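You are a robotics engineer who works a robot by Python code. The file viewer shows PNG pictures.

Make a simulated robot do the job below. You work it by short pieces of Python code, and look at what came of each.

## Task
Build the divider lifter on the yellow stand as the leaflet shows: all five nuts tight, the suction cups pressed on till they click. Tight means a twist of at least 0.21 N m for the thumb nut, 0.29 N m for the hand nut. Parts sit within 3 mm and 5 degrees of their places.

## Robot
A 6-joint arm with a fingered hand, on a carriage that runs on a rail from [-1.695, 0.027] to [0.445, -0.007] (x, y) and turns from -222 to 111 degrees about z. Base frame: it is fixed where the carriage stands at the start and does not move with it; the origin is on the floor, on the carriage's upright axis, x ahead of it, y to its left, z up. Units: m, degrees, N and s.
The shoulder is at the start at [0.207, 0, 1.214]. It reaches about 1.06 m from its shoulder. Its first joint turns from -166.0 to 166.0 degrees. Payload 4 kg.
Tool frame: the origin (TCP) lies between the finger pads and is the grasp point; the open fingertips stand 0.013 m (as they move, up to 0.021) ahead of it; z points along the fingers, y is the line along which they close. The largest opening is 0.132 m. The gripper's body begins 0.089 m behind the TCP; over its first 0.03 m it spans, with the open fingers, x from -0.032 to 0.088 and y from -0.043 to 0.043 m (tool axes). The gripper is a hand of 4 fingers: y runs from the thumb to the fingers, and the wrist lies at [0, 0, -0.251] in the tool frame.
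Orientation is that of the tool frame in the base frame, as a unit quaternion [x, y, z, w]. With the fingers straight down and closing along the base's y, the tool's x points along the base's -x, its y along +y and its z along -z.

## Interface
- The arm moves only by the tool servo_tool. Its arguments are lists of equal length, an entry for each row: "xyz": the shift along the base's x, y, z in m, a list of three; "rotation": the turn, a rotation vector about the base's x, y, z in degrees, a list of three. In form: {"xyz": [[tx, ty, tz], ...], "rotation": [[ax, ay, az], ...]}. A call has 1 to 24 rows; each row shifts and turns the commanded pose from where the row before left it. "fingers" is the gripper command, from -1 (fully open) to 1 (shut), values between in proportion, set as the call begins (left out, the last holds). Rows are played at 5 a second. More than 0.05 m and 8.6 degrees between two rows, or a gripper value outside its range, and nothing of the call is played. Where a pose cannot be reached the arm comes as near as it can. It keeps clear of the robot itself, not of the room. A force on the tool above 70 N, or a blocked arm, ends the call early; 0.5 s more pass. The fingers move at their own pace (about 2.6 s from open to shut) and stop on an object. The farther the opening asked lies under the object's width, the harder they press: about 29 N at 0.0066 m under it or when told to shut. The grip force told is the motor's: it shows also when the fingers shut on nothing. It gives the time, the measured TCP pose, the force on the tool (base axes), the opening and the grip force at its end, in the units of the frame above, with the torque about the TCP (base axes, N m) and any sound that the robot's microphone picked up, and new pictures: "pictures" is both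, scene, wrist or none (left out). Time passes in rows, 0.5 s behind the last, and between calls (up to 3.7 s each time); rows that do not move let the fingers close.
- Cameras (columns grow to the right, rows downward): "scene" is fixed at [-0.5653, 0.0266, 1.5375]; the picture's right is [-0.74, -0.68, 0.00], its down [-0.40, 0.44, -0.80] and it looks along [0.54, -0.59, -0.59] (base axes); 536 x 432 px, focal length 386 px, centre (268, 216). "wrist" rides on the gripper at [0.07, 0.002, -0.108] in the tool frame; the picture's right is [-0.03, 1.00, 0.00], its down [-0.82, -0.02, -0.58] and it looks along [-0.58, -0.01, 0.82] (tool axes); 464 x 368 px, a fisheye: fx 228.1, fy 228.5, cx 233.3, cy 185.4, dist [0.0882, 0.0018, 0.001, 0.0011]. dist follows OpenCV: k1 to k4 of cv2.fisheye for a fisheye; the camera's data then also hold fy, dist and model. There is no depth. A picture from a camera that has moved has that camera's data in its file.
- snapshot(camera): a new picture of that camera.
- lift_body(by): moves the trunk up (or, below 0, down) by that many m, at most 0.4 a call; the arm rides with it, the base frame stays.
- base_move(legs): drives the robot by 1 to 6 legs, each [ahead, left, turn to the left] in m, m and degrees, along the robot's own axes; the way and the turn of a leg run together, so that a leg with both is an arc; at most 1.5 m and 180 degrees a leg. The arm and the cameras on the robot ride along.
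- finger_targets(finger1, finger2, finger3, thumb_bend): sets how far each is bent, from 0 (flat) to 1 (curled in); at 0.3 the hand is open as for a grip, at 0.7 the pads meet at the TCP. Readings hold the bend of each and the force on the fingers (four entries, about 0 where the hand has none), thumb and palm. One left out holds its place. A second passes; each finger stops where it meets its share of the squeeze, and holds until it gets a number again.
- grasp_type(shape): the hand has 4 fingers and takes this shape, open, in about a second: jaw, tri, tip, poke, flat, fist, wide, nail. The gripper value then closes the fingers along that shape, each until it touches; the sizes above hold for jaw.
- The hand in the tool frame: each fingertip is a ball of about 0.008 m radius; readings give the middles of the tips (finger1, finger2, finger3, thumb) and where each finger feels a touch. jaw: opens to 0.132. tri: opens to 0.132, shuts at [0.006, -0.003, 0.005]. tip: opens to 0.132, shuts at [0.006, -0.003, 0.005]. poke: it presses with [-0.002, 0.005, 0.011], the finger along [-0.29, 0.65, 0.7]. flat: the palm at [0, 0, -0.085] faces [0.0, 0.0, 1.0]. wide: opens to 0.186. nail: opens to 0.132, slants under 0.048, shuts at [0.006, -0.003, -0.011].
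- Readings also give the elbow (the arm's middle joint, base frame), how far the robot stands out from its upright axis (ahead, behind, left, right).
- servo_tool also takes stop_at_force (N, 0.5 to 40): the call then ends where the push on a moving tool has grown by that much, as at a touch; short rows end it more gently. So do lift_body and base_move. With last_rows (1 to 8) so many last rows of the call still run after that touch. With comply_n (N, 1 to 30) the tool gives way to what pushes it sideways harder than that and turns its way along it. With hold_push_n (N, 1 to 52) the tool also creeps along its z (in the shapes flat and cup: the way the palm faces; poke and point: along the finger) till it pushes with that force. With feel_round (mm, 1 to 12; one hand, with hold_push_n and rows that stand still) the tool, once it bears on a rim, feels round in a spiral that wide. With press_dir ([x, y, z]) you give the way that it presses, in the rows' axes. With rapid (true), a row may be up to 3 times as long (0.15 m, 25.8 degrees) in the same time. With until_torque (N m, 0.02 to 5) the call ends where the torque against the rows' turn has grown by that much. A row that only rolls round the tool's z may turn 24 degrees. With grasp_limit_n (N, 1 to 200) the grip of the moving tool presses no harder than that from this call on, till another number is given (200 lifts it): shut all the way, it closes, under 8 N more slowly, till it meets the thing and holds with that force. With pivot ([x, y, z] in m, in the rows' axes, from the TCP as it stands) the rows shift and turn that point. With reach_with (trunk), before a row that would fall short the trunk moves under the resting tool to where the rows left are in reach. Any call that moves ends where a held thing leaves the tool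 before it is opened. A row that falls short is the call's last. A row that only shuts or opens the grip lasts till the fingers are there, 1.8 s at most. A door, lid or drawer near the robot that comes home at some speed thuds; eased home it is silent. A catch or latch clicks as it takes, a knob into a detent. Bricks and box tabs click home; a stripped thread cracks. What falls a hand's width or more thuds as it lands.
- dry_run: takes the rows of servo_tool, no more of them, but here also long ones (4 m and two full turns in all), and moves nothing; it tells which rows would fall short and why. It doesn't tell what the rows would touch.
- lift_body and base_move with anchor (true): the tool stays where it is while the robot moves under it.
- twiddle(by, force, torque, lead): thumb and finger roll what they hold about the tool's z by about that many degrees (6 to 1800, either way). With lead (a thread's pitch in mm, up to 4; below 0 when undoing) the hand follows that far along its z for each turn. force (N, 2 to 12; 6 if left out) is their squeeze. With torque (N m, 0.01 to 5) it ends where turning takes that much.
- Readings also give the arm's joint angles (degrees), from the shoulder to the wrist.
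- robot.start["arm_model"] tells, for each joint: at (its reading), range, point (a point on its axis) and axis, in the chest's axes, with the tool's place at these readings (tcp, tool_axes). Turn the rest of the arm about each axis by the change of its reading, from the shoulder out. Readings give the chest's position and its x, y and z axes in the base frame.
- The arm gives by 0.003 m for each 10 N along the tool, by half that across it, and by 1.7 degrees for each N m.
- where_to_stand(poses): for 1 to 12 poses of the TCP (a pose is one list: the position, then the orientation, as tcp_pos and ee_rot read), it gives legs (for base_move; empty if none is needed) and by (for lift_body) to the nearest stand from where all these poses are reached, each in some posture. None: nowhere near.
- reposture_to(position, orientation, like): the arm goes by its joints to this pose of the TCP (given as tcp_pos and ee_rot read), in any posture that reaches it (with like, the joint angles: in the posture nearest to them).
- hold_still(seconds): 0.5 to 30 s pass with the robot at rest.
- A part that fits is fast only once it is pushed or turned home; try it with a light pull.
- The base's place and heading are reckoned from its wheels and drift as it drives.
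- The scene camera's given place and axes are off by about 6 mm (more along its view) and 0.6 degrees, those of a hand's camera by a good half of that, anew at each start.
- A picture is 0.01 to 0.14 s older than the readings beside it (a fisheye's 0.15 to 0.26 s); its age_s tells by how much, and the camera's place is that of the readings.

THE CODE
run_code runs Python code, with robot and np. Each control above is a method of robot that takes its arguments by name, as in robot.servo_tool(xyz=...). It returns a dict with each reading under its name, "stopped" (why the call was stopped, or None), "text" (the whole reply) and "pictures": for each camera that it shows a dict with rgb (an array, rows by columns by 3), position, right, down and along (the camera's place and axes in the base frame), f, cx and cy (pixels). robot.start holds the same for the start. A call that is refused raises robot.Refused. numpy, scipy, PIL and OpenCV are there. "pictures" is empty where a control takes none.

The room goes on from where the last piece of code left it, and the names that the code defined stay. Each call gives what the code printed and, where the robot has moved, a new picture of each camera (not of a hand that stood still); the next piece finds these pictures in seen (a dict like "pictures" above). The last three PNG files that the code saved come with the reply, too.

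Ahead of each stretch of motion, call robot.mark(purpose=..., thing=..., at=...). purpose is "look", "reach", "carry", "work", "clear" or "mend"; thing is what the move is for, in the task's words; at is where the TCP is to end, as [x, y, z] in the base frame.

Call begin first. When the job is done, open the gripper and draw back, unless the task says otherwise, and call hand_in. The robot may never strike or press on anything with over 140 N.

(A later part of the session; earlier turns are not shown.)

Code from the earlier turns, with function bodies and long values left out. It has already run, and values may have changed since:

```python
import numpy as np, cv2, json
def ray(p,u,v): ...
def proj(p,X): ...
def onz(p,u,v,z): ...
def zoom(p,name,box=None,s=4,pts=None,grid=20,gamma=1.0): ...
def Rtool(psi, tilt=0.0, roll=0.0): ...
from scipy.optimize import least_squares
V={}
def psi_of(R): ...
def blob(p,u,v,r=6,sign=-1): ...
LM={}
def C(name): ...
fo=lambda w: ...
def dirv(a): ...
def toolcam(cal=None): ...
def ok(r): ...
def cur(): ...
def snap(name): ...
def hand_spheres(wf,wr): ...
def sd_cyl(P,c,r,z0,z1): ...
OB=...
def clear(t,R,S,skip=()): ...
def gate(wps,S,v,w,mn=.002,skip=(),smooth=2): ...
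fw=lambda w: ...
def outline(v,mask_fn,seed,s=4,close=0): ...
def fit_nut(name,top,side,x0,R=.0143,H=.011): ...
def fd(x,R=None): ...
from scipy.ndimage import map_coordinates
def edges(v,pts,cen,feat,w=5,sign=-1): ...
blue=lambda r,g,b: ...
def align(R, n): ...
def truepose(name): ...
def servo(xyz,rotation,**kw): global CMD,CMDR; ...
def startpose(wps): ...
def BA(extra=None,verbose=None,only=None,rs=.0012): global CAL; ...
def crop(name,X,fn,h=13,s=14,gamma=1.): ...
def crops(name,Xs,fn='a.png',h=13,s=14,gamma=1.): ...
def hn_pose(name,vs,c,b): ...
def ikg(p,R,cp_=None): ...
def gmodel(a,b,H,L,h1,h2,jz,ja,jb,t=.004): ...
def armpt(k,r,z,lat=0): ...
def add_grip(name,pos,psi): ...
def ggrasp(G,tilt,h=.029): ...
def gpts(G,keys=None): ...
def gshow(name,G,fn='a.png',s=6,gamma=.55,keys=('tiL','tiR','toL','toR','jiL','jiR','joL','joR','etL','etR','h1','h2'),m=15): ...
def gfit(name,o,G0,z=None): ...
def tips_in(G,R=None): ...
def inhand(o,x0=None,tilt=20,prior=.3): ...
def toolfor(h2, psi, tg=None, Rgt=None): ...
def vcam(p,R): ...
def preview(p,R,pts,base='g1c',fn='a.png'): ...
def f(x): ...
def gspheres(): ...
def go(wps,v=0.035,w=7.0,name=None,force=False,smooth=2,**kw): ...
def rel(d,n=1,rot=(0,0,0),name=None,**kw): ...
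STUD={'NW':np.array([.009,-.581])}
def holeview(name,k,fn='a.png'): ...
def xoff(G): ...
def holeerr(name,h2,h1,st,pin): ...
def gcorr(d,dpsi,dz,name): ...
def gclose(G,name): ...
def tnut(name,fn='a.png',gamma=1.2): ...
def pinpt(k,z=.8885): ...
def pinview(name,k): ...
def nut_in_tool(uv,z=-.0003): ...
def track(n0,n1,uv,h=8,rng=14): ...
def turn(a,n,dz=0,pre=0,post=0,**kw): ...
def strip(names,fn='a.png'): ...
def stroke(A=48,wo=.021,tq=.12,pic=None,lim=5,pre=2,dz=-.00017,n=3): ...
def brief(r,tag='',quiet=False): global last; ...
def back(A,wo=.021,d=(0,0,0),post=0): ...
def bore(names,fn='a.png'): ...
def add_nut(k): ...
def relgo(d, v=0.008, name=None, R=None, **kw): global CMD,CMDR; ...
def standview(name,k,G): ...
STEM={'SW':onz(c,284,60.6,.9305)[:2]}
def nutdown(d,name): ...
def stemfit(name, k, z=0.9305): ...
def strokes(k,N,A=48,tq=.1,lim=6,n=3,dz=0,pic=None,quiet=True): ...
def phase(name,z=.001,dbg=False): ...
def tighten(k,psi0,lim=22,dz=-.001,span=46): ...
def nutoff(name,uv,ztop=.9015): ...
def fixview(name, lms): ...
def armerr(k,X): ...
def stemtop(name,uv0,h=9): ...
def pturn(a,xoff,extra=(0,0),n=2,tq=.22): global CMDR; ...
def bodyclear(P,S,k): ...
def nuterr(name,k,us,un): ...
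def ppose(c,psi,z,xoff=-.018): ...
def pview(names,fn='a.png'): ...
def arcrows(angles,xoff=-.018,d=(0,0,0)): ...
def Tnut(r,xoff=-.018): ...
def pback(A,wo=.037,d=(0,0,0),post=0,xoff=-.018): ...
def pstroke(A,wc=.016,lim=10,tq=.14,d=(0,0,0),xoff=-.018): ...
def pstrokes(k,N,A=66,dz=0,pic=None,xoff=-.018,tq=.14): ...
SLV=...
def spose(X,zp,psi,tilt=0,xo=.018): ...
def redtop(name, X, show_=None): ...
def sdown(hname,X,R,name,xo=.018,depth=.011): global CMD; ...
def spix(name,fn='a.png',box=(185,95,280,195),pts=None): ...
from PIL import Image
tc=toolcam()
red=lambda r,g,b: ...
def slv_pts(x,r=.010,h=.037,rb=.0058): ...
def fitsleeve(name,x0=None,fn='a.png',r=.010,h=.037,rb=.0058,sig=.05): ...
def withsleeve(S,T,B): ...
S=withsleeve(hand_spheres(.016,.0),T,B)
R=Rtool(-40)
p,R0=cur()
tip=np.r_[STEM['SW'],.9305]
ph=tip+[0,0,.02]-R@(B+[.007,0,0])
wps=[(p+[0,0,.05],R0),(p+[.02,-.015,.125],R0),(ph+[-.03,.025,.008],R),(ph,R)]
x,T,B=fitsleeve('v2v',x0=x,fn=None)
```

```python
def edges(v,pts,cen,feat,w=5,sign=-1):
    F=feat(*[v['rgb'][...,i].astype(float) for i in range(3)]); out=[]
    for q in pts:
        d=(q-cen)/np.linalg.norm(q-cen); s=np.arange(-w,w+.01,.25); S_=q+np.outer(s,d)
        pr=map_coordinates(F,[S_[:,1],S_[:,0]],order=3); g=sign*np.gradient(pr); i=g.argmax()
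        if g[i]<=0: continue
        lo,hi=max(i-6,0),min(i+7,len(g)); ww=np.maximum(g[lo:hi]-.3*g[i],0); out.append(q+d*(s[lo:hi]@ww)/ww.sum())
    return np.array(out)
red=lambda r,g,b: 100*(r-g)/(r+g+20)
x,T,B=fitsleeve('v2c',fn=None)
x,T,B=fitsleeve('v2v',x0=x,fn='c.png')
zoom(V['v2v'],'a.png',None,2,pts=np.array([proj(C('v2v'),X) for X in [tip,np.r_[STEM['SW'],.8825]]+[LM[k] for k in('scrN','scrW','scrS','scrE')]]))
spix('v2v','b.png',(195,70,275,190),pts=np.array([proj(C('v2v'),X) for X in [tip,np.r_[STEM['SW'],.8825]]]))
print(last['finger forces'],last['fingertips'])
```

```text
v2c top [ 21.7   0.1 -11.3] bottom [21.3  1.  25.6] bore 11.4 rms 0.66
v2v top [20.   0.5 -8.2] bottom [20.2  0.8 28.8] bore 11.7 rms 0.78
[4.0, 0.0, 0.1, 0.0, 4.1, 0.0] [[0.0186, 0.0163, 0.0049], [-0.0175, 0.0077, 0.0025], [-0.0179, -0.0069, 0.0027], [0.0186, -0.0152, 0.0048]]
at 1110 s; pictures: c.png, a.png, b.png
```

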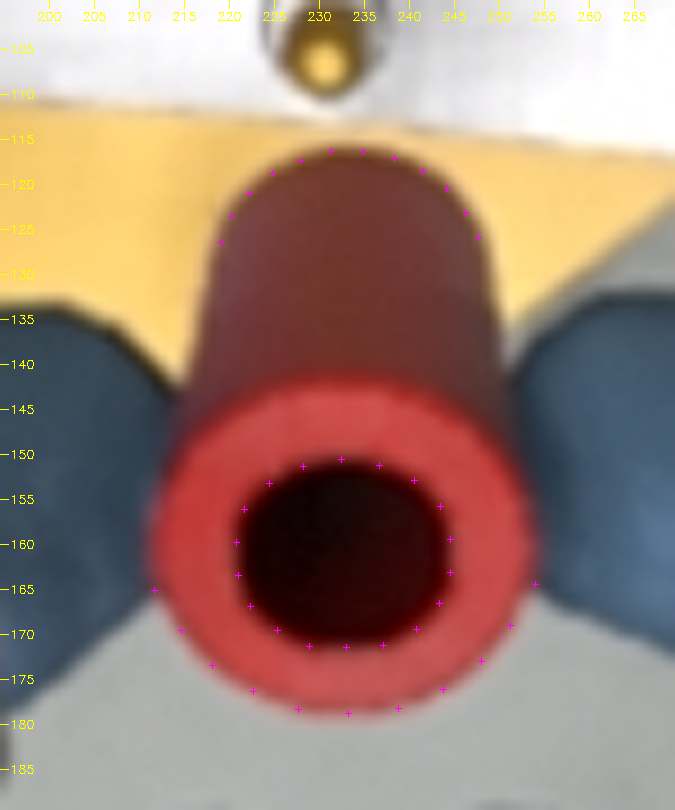

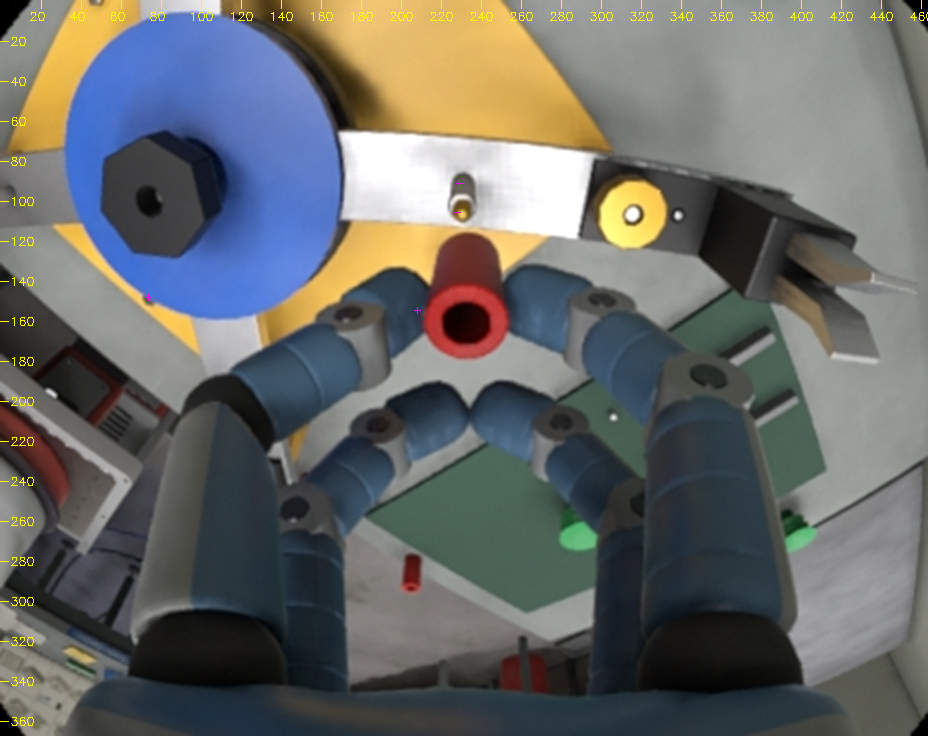

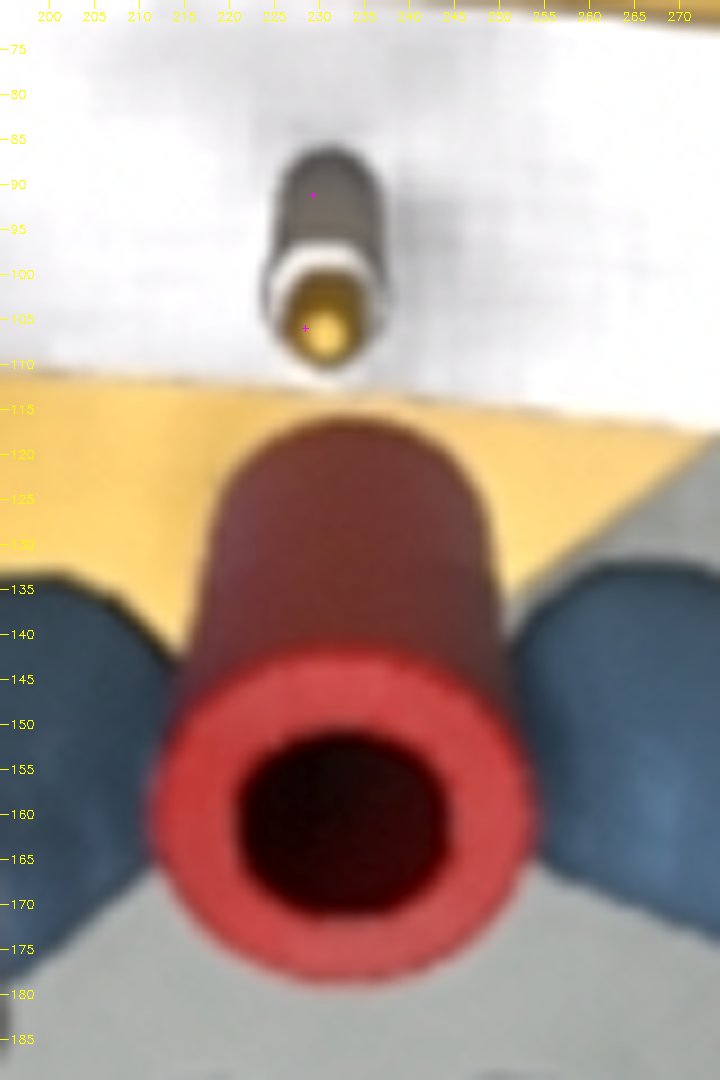

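```python
B=np.array([.0206,.0008,.0278]); T=B-[0,0,.037]
c=C('v2v'); uv=stemtop('v2v',(230.6,106.8)); print(uv)
X=onz(c,230.6,106.8,.9305); Xb=onz(c,231.2,86,.8825); print(X,Xb-.005*dirv(-40))
print('nut',onz(c,316,106.7,.9018),STUD['SW'],'hub',onz(c,74,100,.918))
tp,Rt=truepose('v2v'); print(tp)
d=X+[0,0,.003]-(tp+Rt@B); print(d)
CMD=None; p,_=cur()
r=ok(go([(p+d*[1,1,.6],R),(p+d,R)],v=.007,name='v2w'))
c=C('v2w'); tp2,Rt2=truepose('v2w'); print('bottom - tip',np.round((tp2+Rt2@B-X)*1e3,1))
spix('v2w','b.png',(195,70,275,190),pts=np.array([proj(c,Y) for Y in [X,Xb]]))
```

```text
[230.6564 106.8041]
[ 0.0538 -0.8093  0.9305] [ 0.0537 -0.8096  0.8825]
nut [ 0.003  -0.8586  0.9018] [ 0.0043 -0.8578] hub [ 0.1442 -0.7209  0.918 ]
[ 0.0301 -0.7904  0.9804]
[ 0.0085 -0.005  -0.0191]
1111.9 [0.0392, -0.7949, 0.9605] [-0.2, 0.0, -0.9] [0.04, 0.0, -0.01] 0.0142 4.6 psi -40.13 z [0.004 0.001] q [18.7, 22.9, 0.0, 106.2, 0.3, 51.0, 22.3] m-cmd [ 0.1  1.1 -1.3]
   | mean force: [-0.31, -0.19, -0.09]
   | touch: [[0.0207, 0.0103, 0.005], -, -, [0.02, -0.009, 0.0049]]
   err mm [ 0.1  1.1 -1.3]
bottom - tip [0.9 0.6 2.4]
at 1112 s; pictures: scene, wrist, b.png
```

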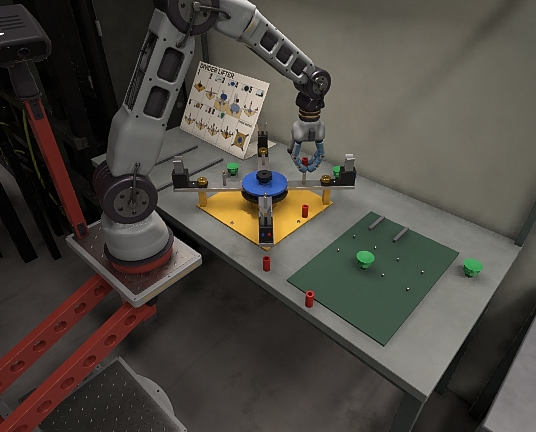

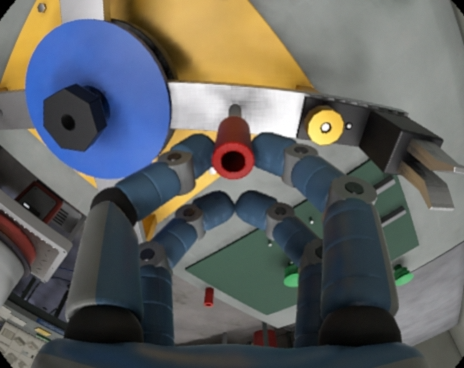

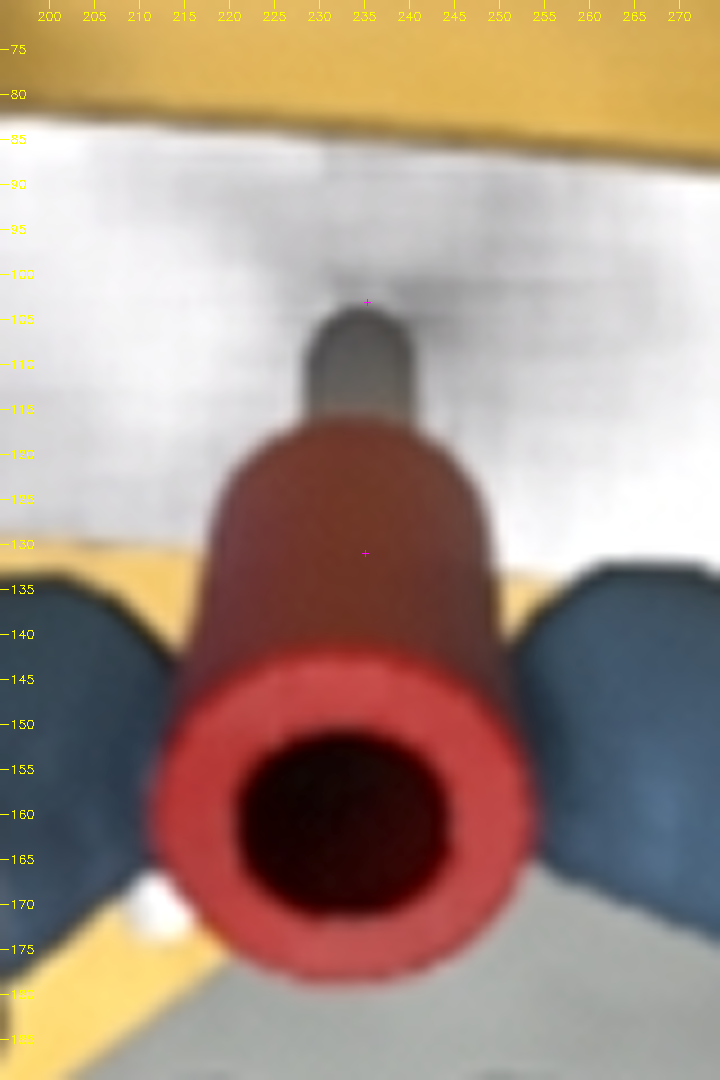

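```python
rows=[[-.0003,-.0001,-.003]]*2+[[0,0,-.004]]*12
r=servo(rows,[[0,0,0]]*len(rows),stop_at_force=2.5); brief(r); robot_pic=snap('v2s')
print(r['stopped'])
spix('v2s','b.png',(195,70,275,190))
```

```text
1113.4 p [0.0409, -0.7949, 0.9498] psi -40.1 F [-0.5, 0.0, 0.1] T [0.0, 0.0, 0.02] w 0.0141 6.3 [4.5, 0.0, 0.0, 0.0, 4.2] ["stopped in row 5: the force on the tool changed by as much as was asked; the commanded pose now lies on the row's line, as far along as the tool got"]
stopped in row 5: the force on the tool changed by as much as was asked; the commanded pose now lies on the row's line, as far along as the tool got
at 1113 s; pictures: scene, wrist, b.png
```

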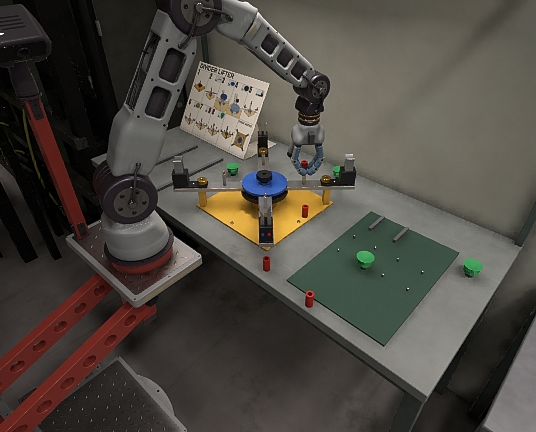

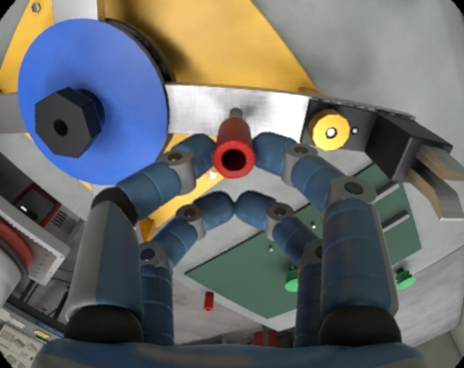

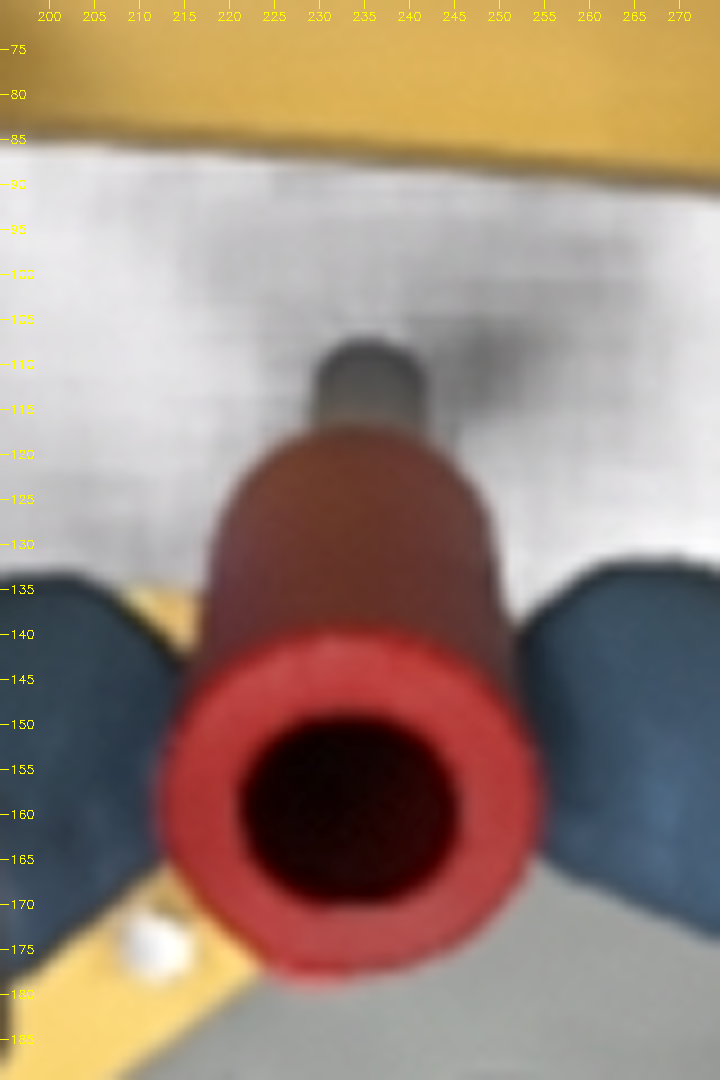

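```python
def stembase(name,uv0,zb=.8825,w=3):
    # axis of the stem in the tool frame, from the front arc of its foot
    tp,Rt=truepose(name); c=C(name); X=onz(c,*uv0,zb)-.005*Rt[:,0]; X[2]=zb; psi=psi_of(Rt)
    for _ in range(3):
        a=np.radians(psi+np.arange(-84,85,12)); pts=proj(c,X+.005*np.c_[np.cos(a),np.sin(a),0*a])
        e=edges(V[name],pts,proj(c,X),lambda r,g,b:g,w=w,sign=1); P=np.array([onz(c,*u,zb) for u in e])
        s=least_squares(lambda y:np.linalg.norm(P[:,:2]-y[:2],axis=1)-y[2],np.r_[X[:2],.005],x_scale=.001); X=np.r_[s.x[:2],zb]
    Xt=Rt.T@(X-tp); print(name,'stem foot',np.round(X,4),'r %.4f'%s.x[2],'in tool mm',np.round(Xt*1e3,1)); return X,Xt
for n,uv in (('v2v',(231.2,86)),('v2w',(234.5,103.5)),('v2s',(235.5,107.3))):
    stembase(n,uv); print(truepose(n)[0],truepose(n)[1][:,2]); fitsleeve(n,x0=x,fn=None)
```

```text
v2v stem foot [ 0.0539 -0.8095  0.8825] r 0.0050 in tool mm [30.6 -1.2 97.9]
[ 0.0301 -0.7904  0.9804] [-0.0041 -0.0042 -1.    ]
v2v top [20.   0.5 -8.2] bottom [20.2  0.8 28.8] bore 11.7 rms 0.78
v2w stem foot [ 0.0539 -0.8089  0.8825] r 0.0050 in tool mm [20.   1.7 78.2]
[ 0.0393 -0.7948  0.9606] [ 0.0053  0.0023 -1.    ]
v2w top [19.9  0.5 -8. ] bottom [20.1  0.9 29. ] bore 11.7 rms 1.05
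v2s stem foot [ 0.0546 -0.8091  0.8825] r 0.0050 in tool mm [20.2  2.3 67.2]
[ 0.0406 -0.7944  0.9497] [ 0.0027  0.0013 -1.    ]
v2s top [20.9  0.9 -8.3] bottom [19.5  1.2 28.6] bore 11.7 rms 0.99
at 1113 s; pictures: none, as the robot has not moved
```

```python
rows=[[-.0012,-.0006,0],[0,0,0]]+[[0,0,-.002]]*2+[[0,0,-.004]]*9
r=servo(rows,[[0,0,0]]*len(rows),stop_at_force=3); brief(r); _=snap('v2t')
spix('v2t','b.png',(195,70,275,190))
```

```text
1116.4 p [0.0377, -0.7955, 0.9105] psi -40.1 F [0.1, 0.7, 2.0] T [0.0, -0.02, 0.03] w 0.0132 4.8 [2.9, 0.0, 0.1, 0.1, 3.3] []
at 1116 s; pictures: scene, wrist, b.png
```

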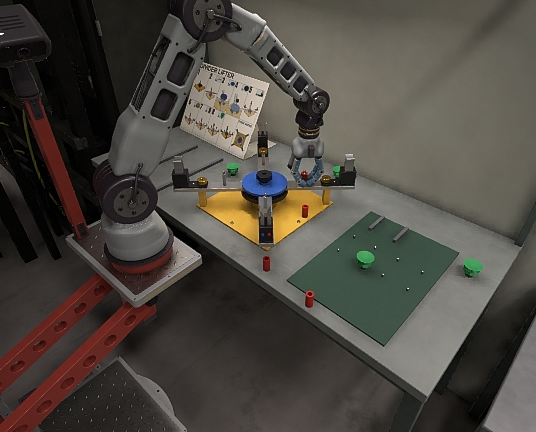

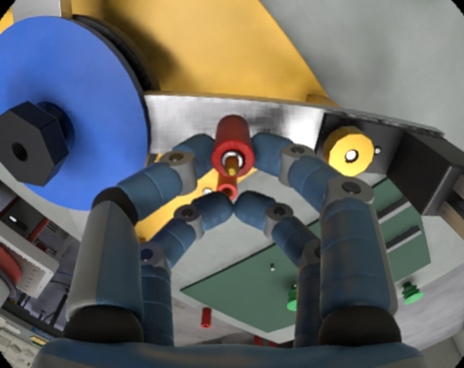

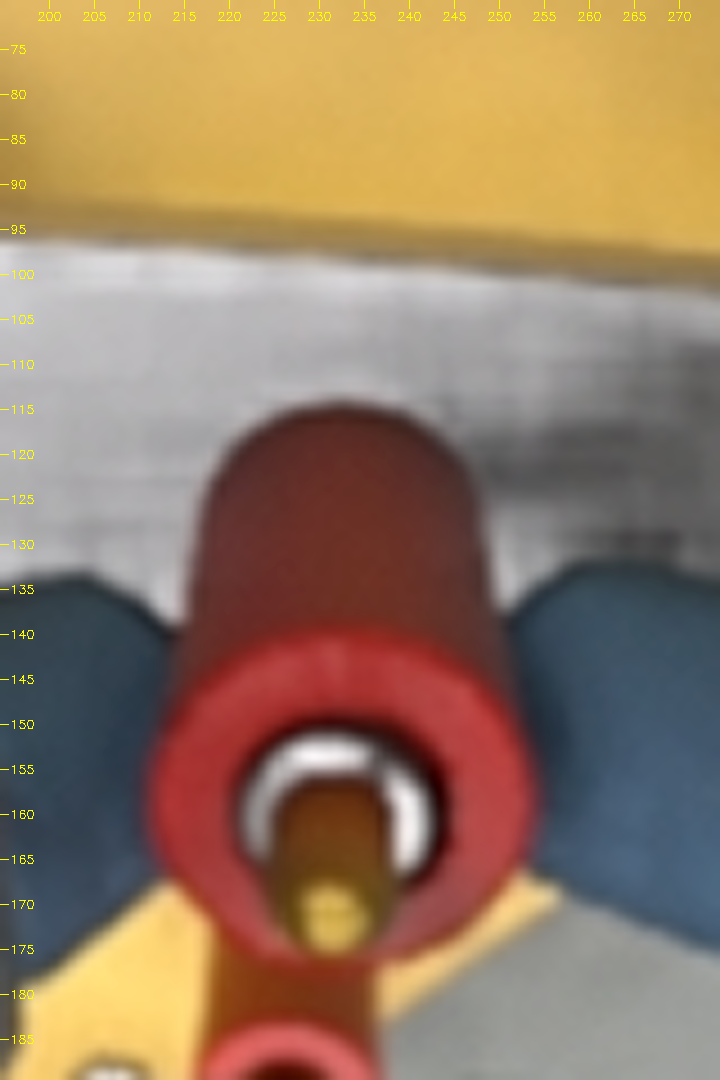

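```python
def addsleeve(k): OB['slv'+k]=lambda P,c=STEM[k].copy(): sd_cyl(P,c,.0105,.8825,.9197)
addsleeve('SW')
X1=redtop('v2c',SLV['sl1'].copy()); print(X1)
S=hand_spheres(.04,.04); p,R0=cur()
for psi in (-40,-30,-22,-15,-5):
    pg,Rg=spose(X1,X1[2]-.012,psi,0,.019); print(psi,np.round(pg,4),clear(pg,Rg,S,('sl1',))[:4])
```

```text
top [ 0.0035 -0.7557  0.8455] bore r 0.0060 sd 0.0001 uv [166.6  26.3]
[ 0.0035 -0.7557  0.8455]
-40 [-0.0111 -0.7434  0.838 ] [(np.float64(0.0024), 'stemSW'), (np.float64(0.0078), 'slvSW'), (np.float64(0.017), 'plate'), (np.float64(0.0195), 'disc')]
-30 [-0.013  -0.7462  0.838 ] [(np.float64(0.0074), 'stemSW'), (np.float64(0.0105), 'slvSW'), (np.float64(0.017), 'plate'), (np.float64(0.024), 'table')]
-22 [-0.0141 -0.7485  0.838 ] [(np.float64(0.0135), 'stemSW'), (np.float64(0.0147), 'slvSW'), (np.float64(0.017), 'plate'), (np.float64(0.0237), 'barSW')]
-15 [-0.0149 -0.7507  0.838 ] [(np.float64(0.017), 'plate'), (np.float64(0.018), 'barSW'), (np.float64(0.0194), 'slvSW'), (np.float64(0.0195), 'stemSW')]
-5 [-0.0155 -0.754   0.838 ] [(np.float64(0.0106), 'barSW'), (np.float64(0.0168), 'gSWb'), (np.float64(0.017), 'plate'), (np.float64(0.024), 'table')]
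at 1116 s; pictures: none, as the robot has not moved
```

```python
SLV['sl1']=X1
pg,Rg=spose(X1,X1[2]-.012,-15,0,.019)
hov=pg+[0,0,.032]-.004*Rg[:,0]
wps=[(p-.025*R0[:,0]+[0,0,.002],R0),(np.r_[hov[:2]-.003*Rg[:2,0]+[0,.002],.9],Rtool(-20)),(hov,Rg)]
gate(wps,S,.016,5,mn=.002)
robot.mark(purpose='clear',thing='red sleeve',at=[round(float(v),4) for v in wps[0][0]])
r=turn(0,1,fingers=fo(.04)); brief(r)
CMD=None
robot.mark(purpose='reach',thing='red sleeve',at=[round(float(v),4) for v in pg])
r=ok(go(wps,v=.016,w=5,name='v1h'))
X1b=redtop('v1h',X1.copy(),'a.png')
```

```text
clearance 0.0113 slvSW row 0 of 9
 1118.0 p [0.0376, -0.7957, 0.9101] psi -40.1 F [-0.2, -0.5, -0.4] T [-0.02, 0.0, -0.01] w 0.0393 0.1 [0.0, 0.1, 0.1, 0.0, 0.0] []
1120.3 [-0.0166, -0.7499, 0.8705] [-0.4, 0.4, -0.7] [0.0, 0.02, -0.01] 0.0388 0.1 psi -15.06 z [-0.005 -0.007] q [26.3, 28.3, 0.0, 114.6, -0.1, 36.7, -10.2] m-cmd [ 1.5 -0.1  0.4]
   | mean force: [-0.31, -0.39, -0.1]
   err mm [ 2.1 -0.2  0.5]
top [ 0.0022 -0.7561  0.8455] bore r 0.0059 sd 0.0002 uv [233.7 135.1]
at 1120 s; pictures: scene, wrist, a.png
```

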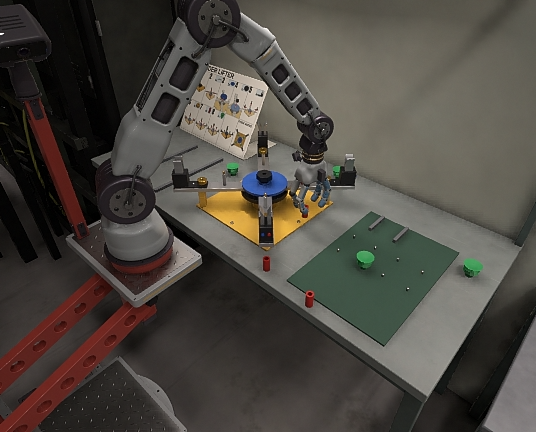

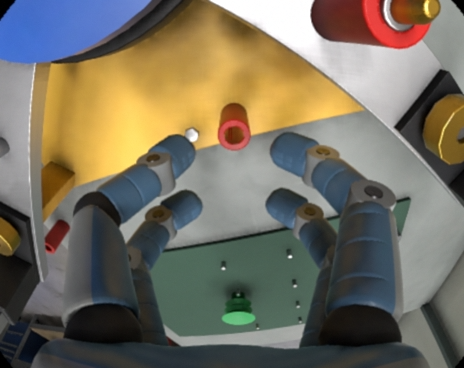

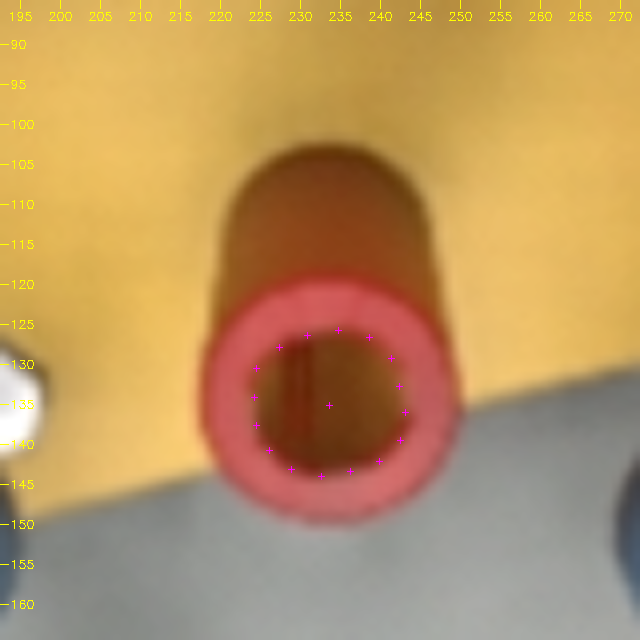

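```python
X2,e=sdown('v1h',X1b,Rg,'v1g',xo=.018,depth=.012)
x,T,B=fitsleeve('v1g',x0=[.018+e[0],e[1],-.0075+e[2],0,0],fn='a.png')
```

```text
d [ 0.0013 -0.0015 -0.0325]
1122.0 [-0.0168, -0.7518, 0.8377] [0.0, 0.5, -0.4] [-0.03, -0.02, 0.01] 0.0388 0.0 psi -15.06 z [ 0.002 -0.   ] q [26.4, 32.2, 0.0, 114.5, 0.3, 33.4, -10.7] m-cmd [-1.5 -0.4 -0.3]
   | mean force: [0.07, -0.26, -0.56]
   err mm [-1.5 -0.4 -0.3]
top [ 0.003  -0.7559  0.8455] bore r 0.0059 sd 0.0001 uv [228.3 160.7]
sleeve - pinch, tool mm [ 2.4 -1.6 -0.7]
v1g top [20.3 -1.6 -7.9] bottom [20.2 -1.5 29.1] bore 11.8 rms 0.62
at 1122 s; pictures: scene, wrist, a.png
```

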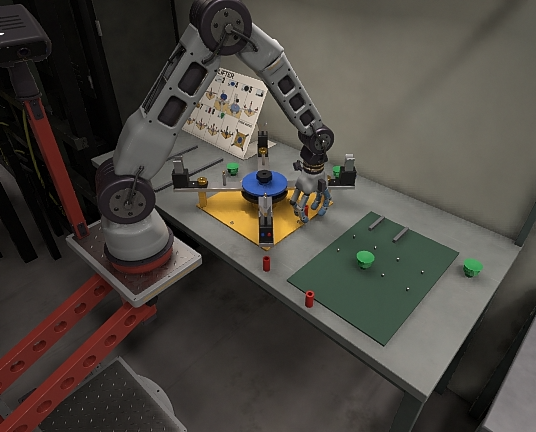

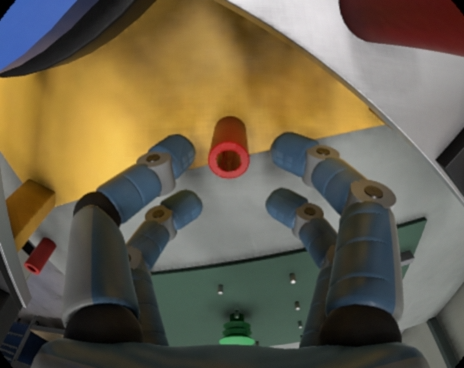

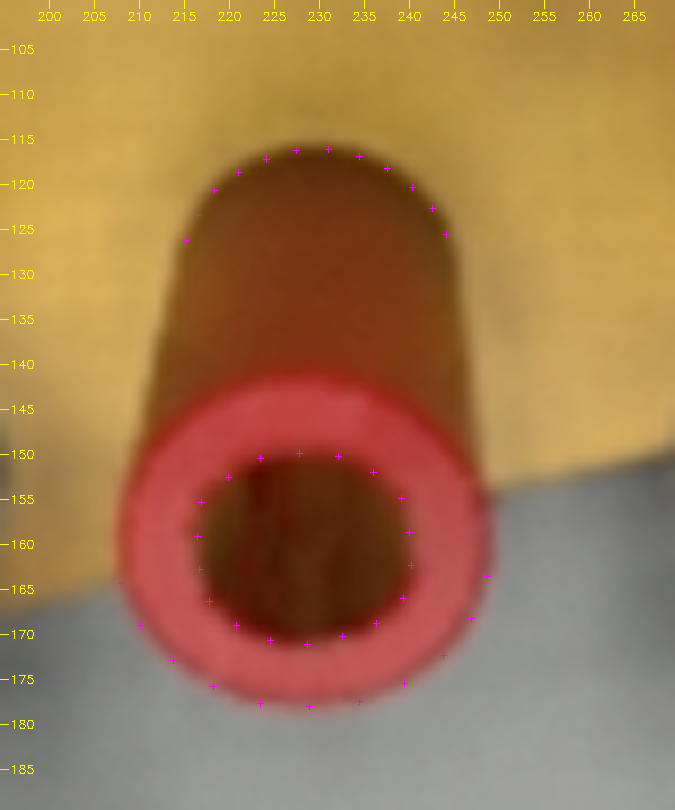

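```python
d=Rg@[.002,-.002,0]
r=servo([d.tolist(),[0,0,0],[0,0,0],[0,0,0],[0,0,0]],[[0,0,0]]*5,fingers=fo(.006),grasp_limit_n=10); brief(r); _=snap('v1c')
x,T,B=fitsleeve('v1c',x0=[.0185,0,-.008,0,0],fn='a.png'); print(last['touch'])
```

```text
1123.5 p [-0.0153, -0.7498, 0.8383] psi -15.1 F [0.3, 0.8, -0.1] T [-0.02, 0.0, 0.04] w 0.0135 9.6 [8.9, 0.0, 0.0, 0.0, 8.9] []
v1c top [19.4  0.9 -9.7] bottom [19.1  1.2 27.3] bore 11.8 rms 0.65
[[0.019, 0.0095, 0.0055], None, None, [0.0171, -0.0085, 0.0048]]
at 1123 s; pictures: scene, wrist, a.png
```

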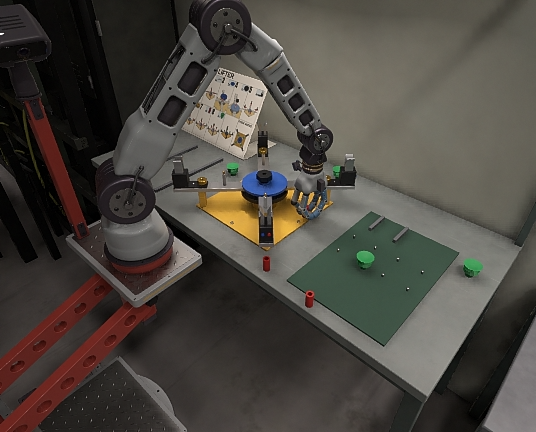

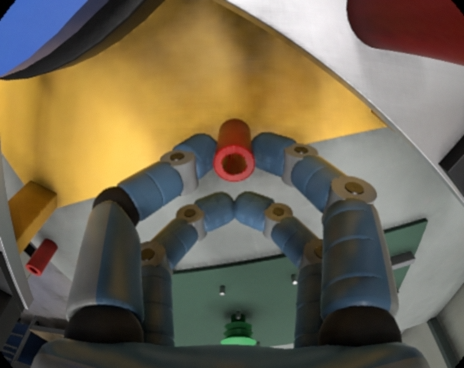

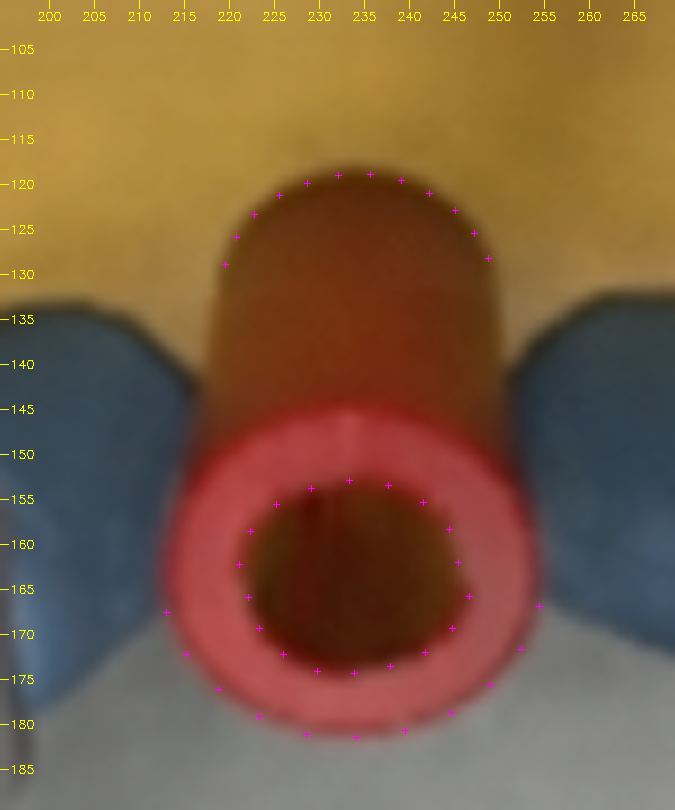

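```python
def atdepth(T,B,zt):
    # slide the fitted sleeve along the camera's line of sight till its top has the known height in the tool frame
    o=tc['position']; s=(zt-o[2])/(T[2]-o[2]); T2=o+(T-o)*s
    zb=T2[2]+(B-T)[2]; s=(zb-o[2])/(B[2]-o[2]); Bf=B+[.01,0,0]; B2=o+(Bf-o)*s-[.01,0,0]
    print('top',np.round(T2*1e3,1),'bottom',np.round(B2*1e3,1)); return T2,B2
T,B=atdepth(T,B,-.0077)
OB.pop('sl1',None)
S=withsleeve(hand_spheres(.016,.0),T,B); So=hand_spheres(.04,.04)
k='SE'
for psi in (-60,-45,-30,-15,0):
    R=Rtool(psi); pf=np.r_[STEM[k],.8825]-R@B; print(psi,clear(pf,R,hand_spheres(.016,0),('stem'+k,))[:3],clear(pf,R,So,('stem'+k,))[:2])
R=Rtool(-30); p,R0=cur(); tip=np.r_[STEM[k],.9305]
ph=tip+[0,0,.02]-R@(B+[.008,0,0])
wps=[(p+[0,0,.06],R0),(p+[.015,-.002,.125],R0),(np.r_[.07,-.768,.99],Rtool(-20)),(ph+[-.04,.012,.008],R),(ph,R)]
gate(wps,S,.028,6,mn=.004,skip=('plate','table'))
robot.mark(purpose='carry',thing='red sleeve to its stem',at=[round(float(v),4) for v in np.r_[STEM[k],.8825]-R@B])
CMD=None
r=ok(go(wps,v=.028,w=6,name='v1v'))
x,T1,B1=fitsleeve('v1v',x0=x,fn=None)
zoom(V['v1v'],'a.png',None,2,pts=np.array([proj(C('v1v'),X) for X in [tip,np.r_[STEM[k],.8825]]+[LM[k_] for k_ in('scrN','scrW','scrS','scrE')]]))
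spix('v1v','b.png',(195,70,275,190),pts=np.array([proj(C('v1v'),X) for X in [tip,np.r_[STEM[k],.8825]]]))
```

```text
top [18.3  0.9 -7.7] bottom [18.4  1.2 29.3]
-60 [(np.float64(0.0087), 'disc'), (np.float64(0.0178), 'barSE'), (np.float64(0.0318), 'hub')] [(np.float64(0.0071), 'disc'), (np.float64(0.0178), 'barSE')]
-45 [(np.float64(0.0091), 'disc'), (np.float64(0.0178), 'barSE'), (np.float64(0.032), 'hub')] [(np.float64(0.0117), 'disc'), (np.float64(0.0188), 'barSE')]
-30 [(np.float64(0.0083), 'disc'), (np.float64(0.0178), 'barSE'), (np.float64(0.0316), 'hub')] [(np.float64(0.0068), 'disc'), (np.float64(0.0178), 'barSE')]
-15 [(np.float64(0.0096), 'disc'), (np.float64(0.0178), 'barSE'), (np.float64(0.0323), 'hub')] [(np.float64(0.0058), 'disc'), (np.float64(0.0178), 'barSE')]
0 [(np.float64(0.0125), 'disc'), (np.float64(0.0178), 'barSE'), (np.float64(0.0314), 'tnSE')] [(np.float64(0.0058), 'disc'), (np.float64(0.0178), 'barSE')]
clearance 0.0176 stemSE row 13 of 14
1126.8 [0.2124, -0.7998, 0.9806] [-0.1, 0.0, -0.1] [0.03, 0.05, 0.0] 0.0131 10.0 psi -30.02 z [0.006 0.009] q [-0.6, 19.4, 0.0, 108.5, 0.4, 52.5, 31.2] m-cmd [ 2.6 -2.1  0.6]
   | mean force: [0.27, -0.35, 0.25]
   | touch: [[0.0191, 0.0095, 0.0057], -, -, [0.0181, -0.0075, 0.0048]]
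   err mm [ 3.7 -3.1  0.8]
v1v top [19.4  1.1 -9.7] bottom [18.8  1.4 27.3] bore 11.4 rms 0.91
at 1127 s; pictures: scene, wrist, a.png, b.png
```

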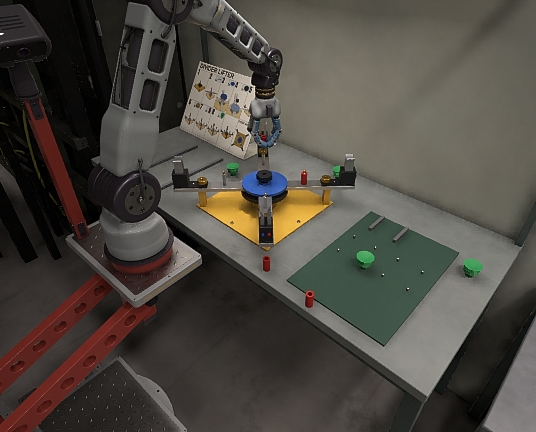

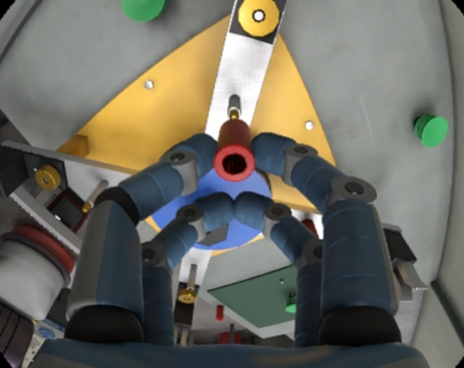

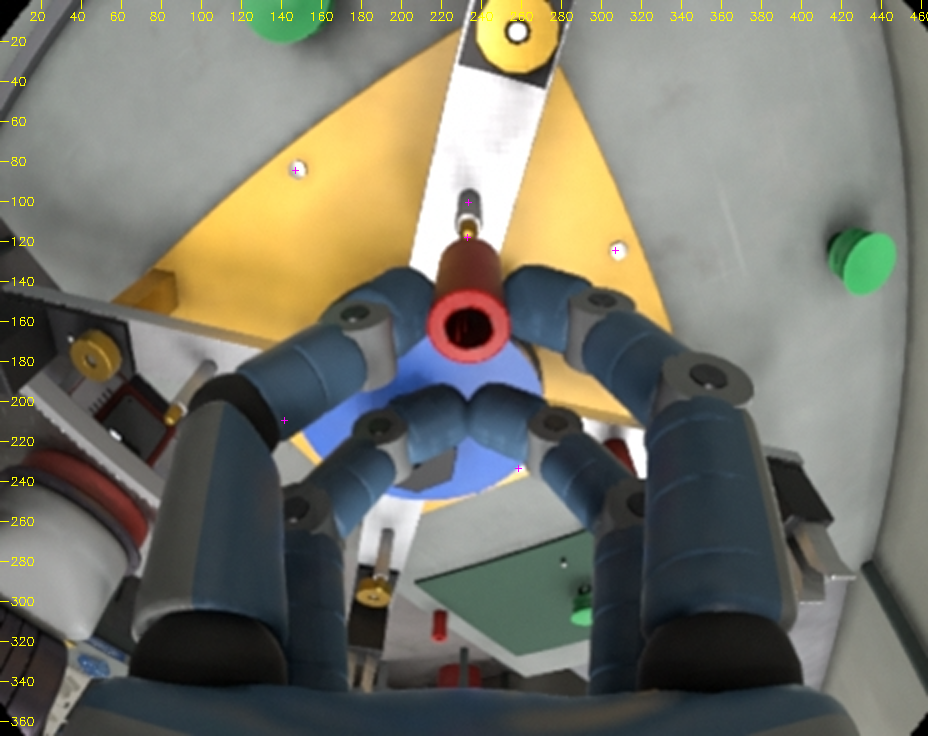

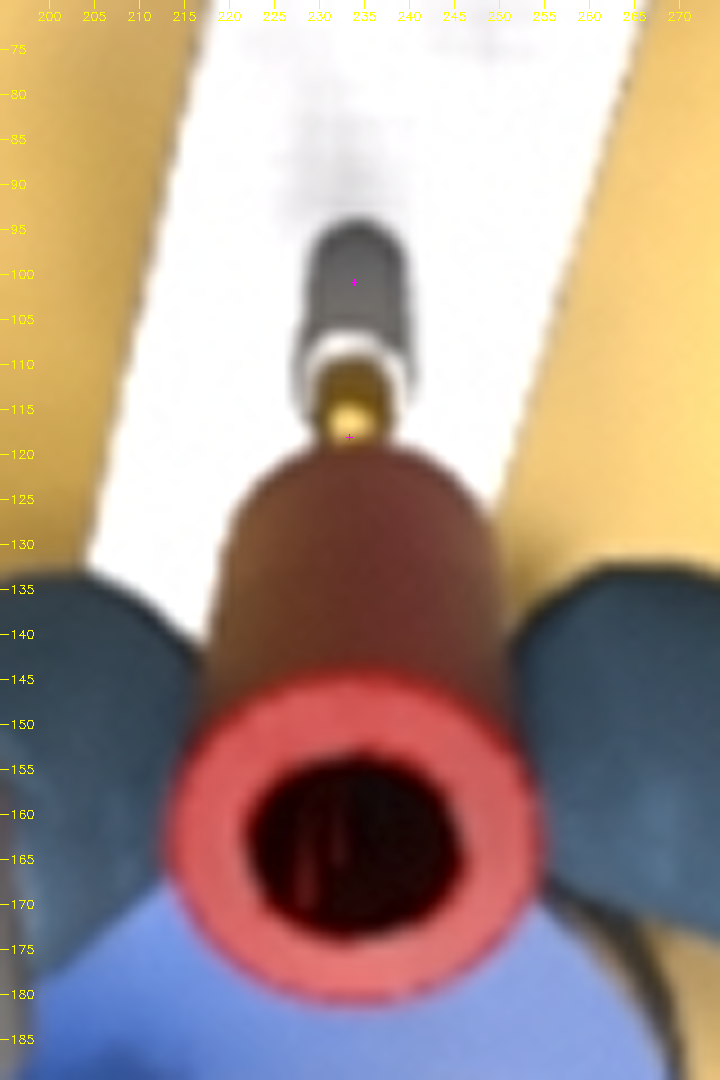

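```python
fixview('v1v',{'scrE':None,'scrS':None})
c=C('v1v'); uvn=blob(V['v1v'],258.5,16,5,1); print(uvn)
armerr('SE',onz(c,*uvn,.9018)); Xs,Xst=stembase('v1v',(234.2,93.8)); armerr('SE',Xs)
def overtip(hname,X,R,B,name,zb=.9235):
    global CMD
    tp,Rt=truepose(hname); p,R0=cur(); CMD=None
    goal=np.r_[X[:2],zb]-R@B; d=goal-tp; print('d',np.round(d,4))
    r=go([(p+d*[1,1,0]+[0,0,d[2]+.014],R),(p+d,R)],v=.005,name=name,smooth=1,stop_at_force=2.5); return r
def offs(name,X,B):
    c=C(name); tp,Rt=truepose(name); uv=proj(c,np.r_[X[:2],.8825]+.005*Rt[:,0])
    Xs,_=stembase(name,uv,w=4); e=Xs-(tp+Rt@B); print('stem - sleeve bottom, world mm',np.round(e*1e3,1),'tool',np.round(Rt.T@(e*[1,1,0])*1e3,1)); return e
r=overtip('v1v',Xs,R,B,'v1w')
x,T1,B1=fitsleeve('v1w',x0=x,fn=None); T,B=atdepth(T1,B1,-.0077)
e=offs('v1w',Xs,B)
spix('v1w','b.png',(195,70,275,190))
```

```text
fix mm [0.5 0.9 0.2] deg [ 0.23 -0.15  0.22] {'scrE': [149.2, 83.8], 'scrS': [308.7, 125.5]}
[258.3148  15.3885]
SE r 0.1952 angle off 0.68 deg = 2.3 mm
v1v stem foot [ 0.2329 -0.8105  0.8825] r 0.0048 in tool mm [23.8  1.5 97.5]
SE r 0.1253 angle off 0.81 deg = 1.8 mm
d [ 0.0051 -0.0018 -0.0272]
1129.0 [0.2164, -0.7975, 0.953] [-0.3, -0.4, -0.5] [-0.01, 0.02, 0.0] 0.013 10.1 psi -30.02 z [ 0. -0.] q [-1.3, 21.2, 0.0, 110.8, 0.0, 48.0, 32.2] m-cmd [-1.1  4.1 -0.4]
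   | mean force: [0.1, -0.15, 0.19]
   | touch: [[0.0185, 0.0108, 0.0049], -, -, [0.0175, -0.0076, 0.0048]]
   err mm [-1.1  4.1 -0.4]
v1w top [ 20.3   1.1 -11.1] bottom [19.5  1.8 25.8] bore 11.2 rms 1.33
top [18.4  1.1 -7.7] bottom [18.4  1.8 29.3]
v1w stem foot [ 0.2312 -0.8117  0.8825] r 0.0049 in tool mm [19.8  4.1 69.9]
stem - sleeve bottom, world mm [  0.1  -2.8 -40.6] tool [1.5 2.4 0. ]
at 1129 s; pictures: scene, wrist, b.png
```

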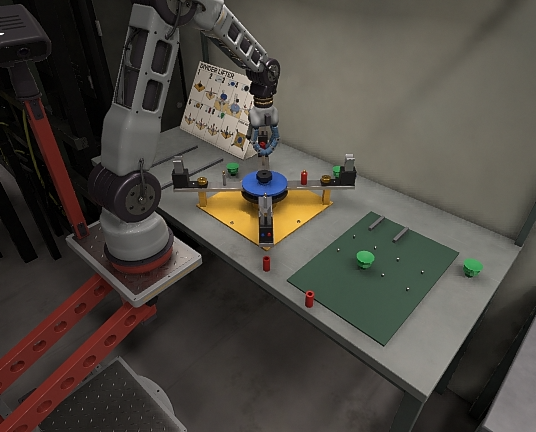

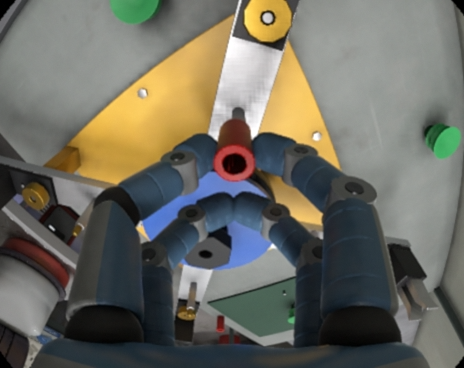

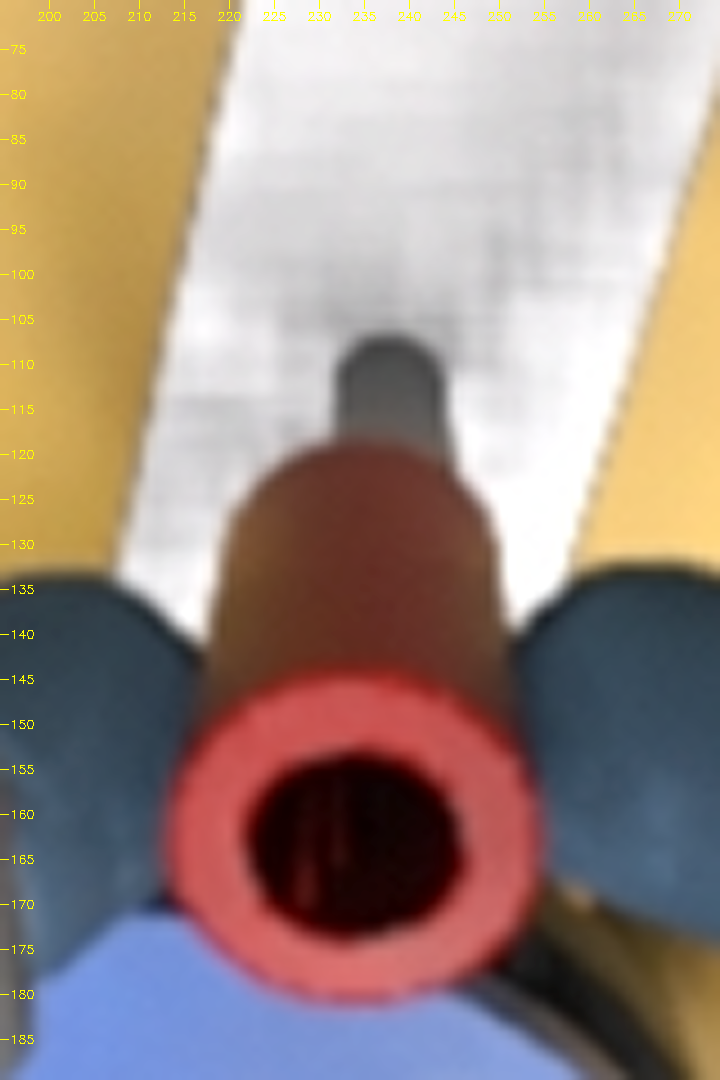

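```python
rows=[[e[0]*.5,e[1]*.5,0],[e[0]*.5,e[1]*.5,0],[0,0,-.001]]+[[0,0,-.002]]*2+[[0,0,-.004]]*9
r=servo(rows,[[0,0,0]]*len(rows),stop_at_force=3); brief(r); _=snap('v1t')
fixview('v1w',{'scrE':None,'scrS':None})
c=C('v1w'); uvn=blob(V['v1w'],268,18,5,1); print(uvn)
armerr('SE',onz(c,*uvn,.9018)); Xs,Xst=stembase('v1w',(237.7,106.6)); armerr('SE',Xs)
spix('v1t','b.png',(195,70,275,190))
```

```text
1132.2 p [0.216, -0.802, 0.9109] psi -30.0 F [-0.8, -0.1, 1.9] T [-0.03, -0.02, 0.03] w 0.0118 9.5 [8.6, 0.0, 0.1, 0.1, 9.0] []
fix mm [1.  0.8 0.5] deg [ 0.23 -0.23  0.27] {'scrE': [143.5, 92.3], 'scrS': [316.0, 136.6]}
[267.2292  17.4823]
SE r 0.1952 angle off 0.66 deg = 2.3 mm
v1w stem foot [ 0.2326 -0.8104  0.8825] r 0.0050 in tool mm [19.6  4.1 70.3]
SE r 0.1251 angle off 0.77 deg = 1.7 mm
at 1132 s; pictures: scene, wrist, b.png
```

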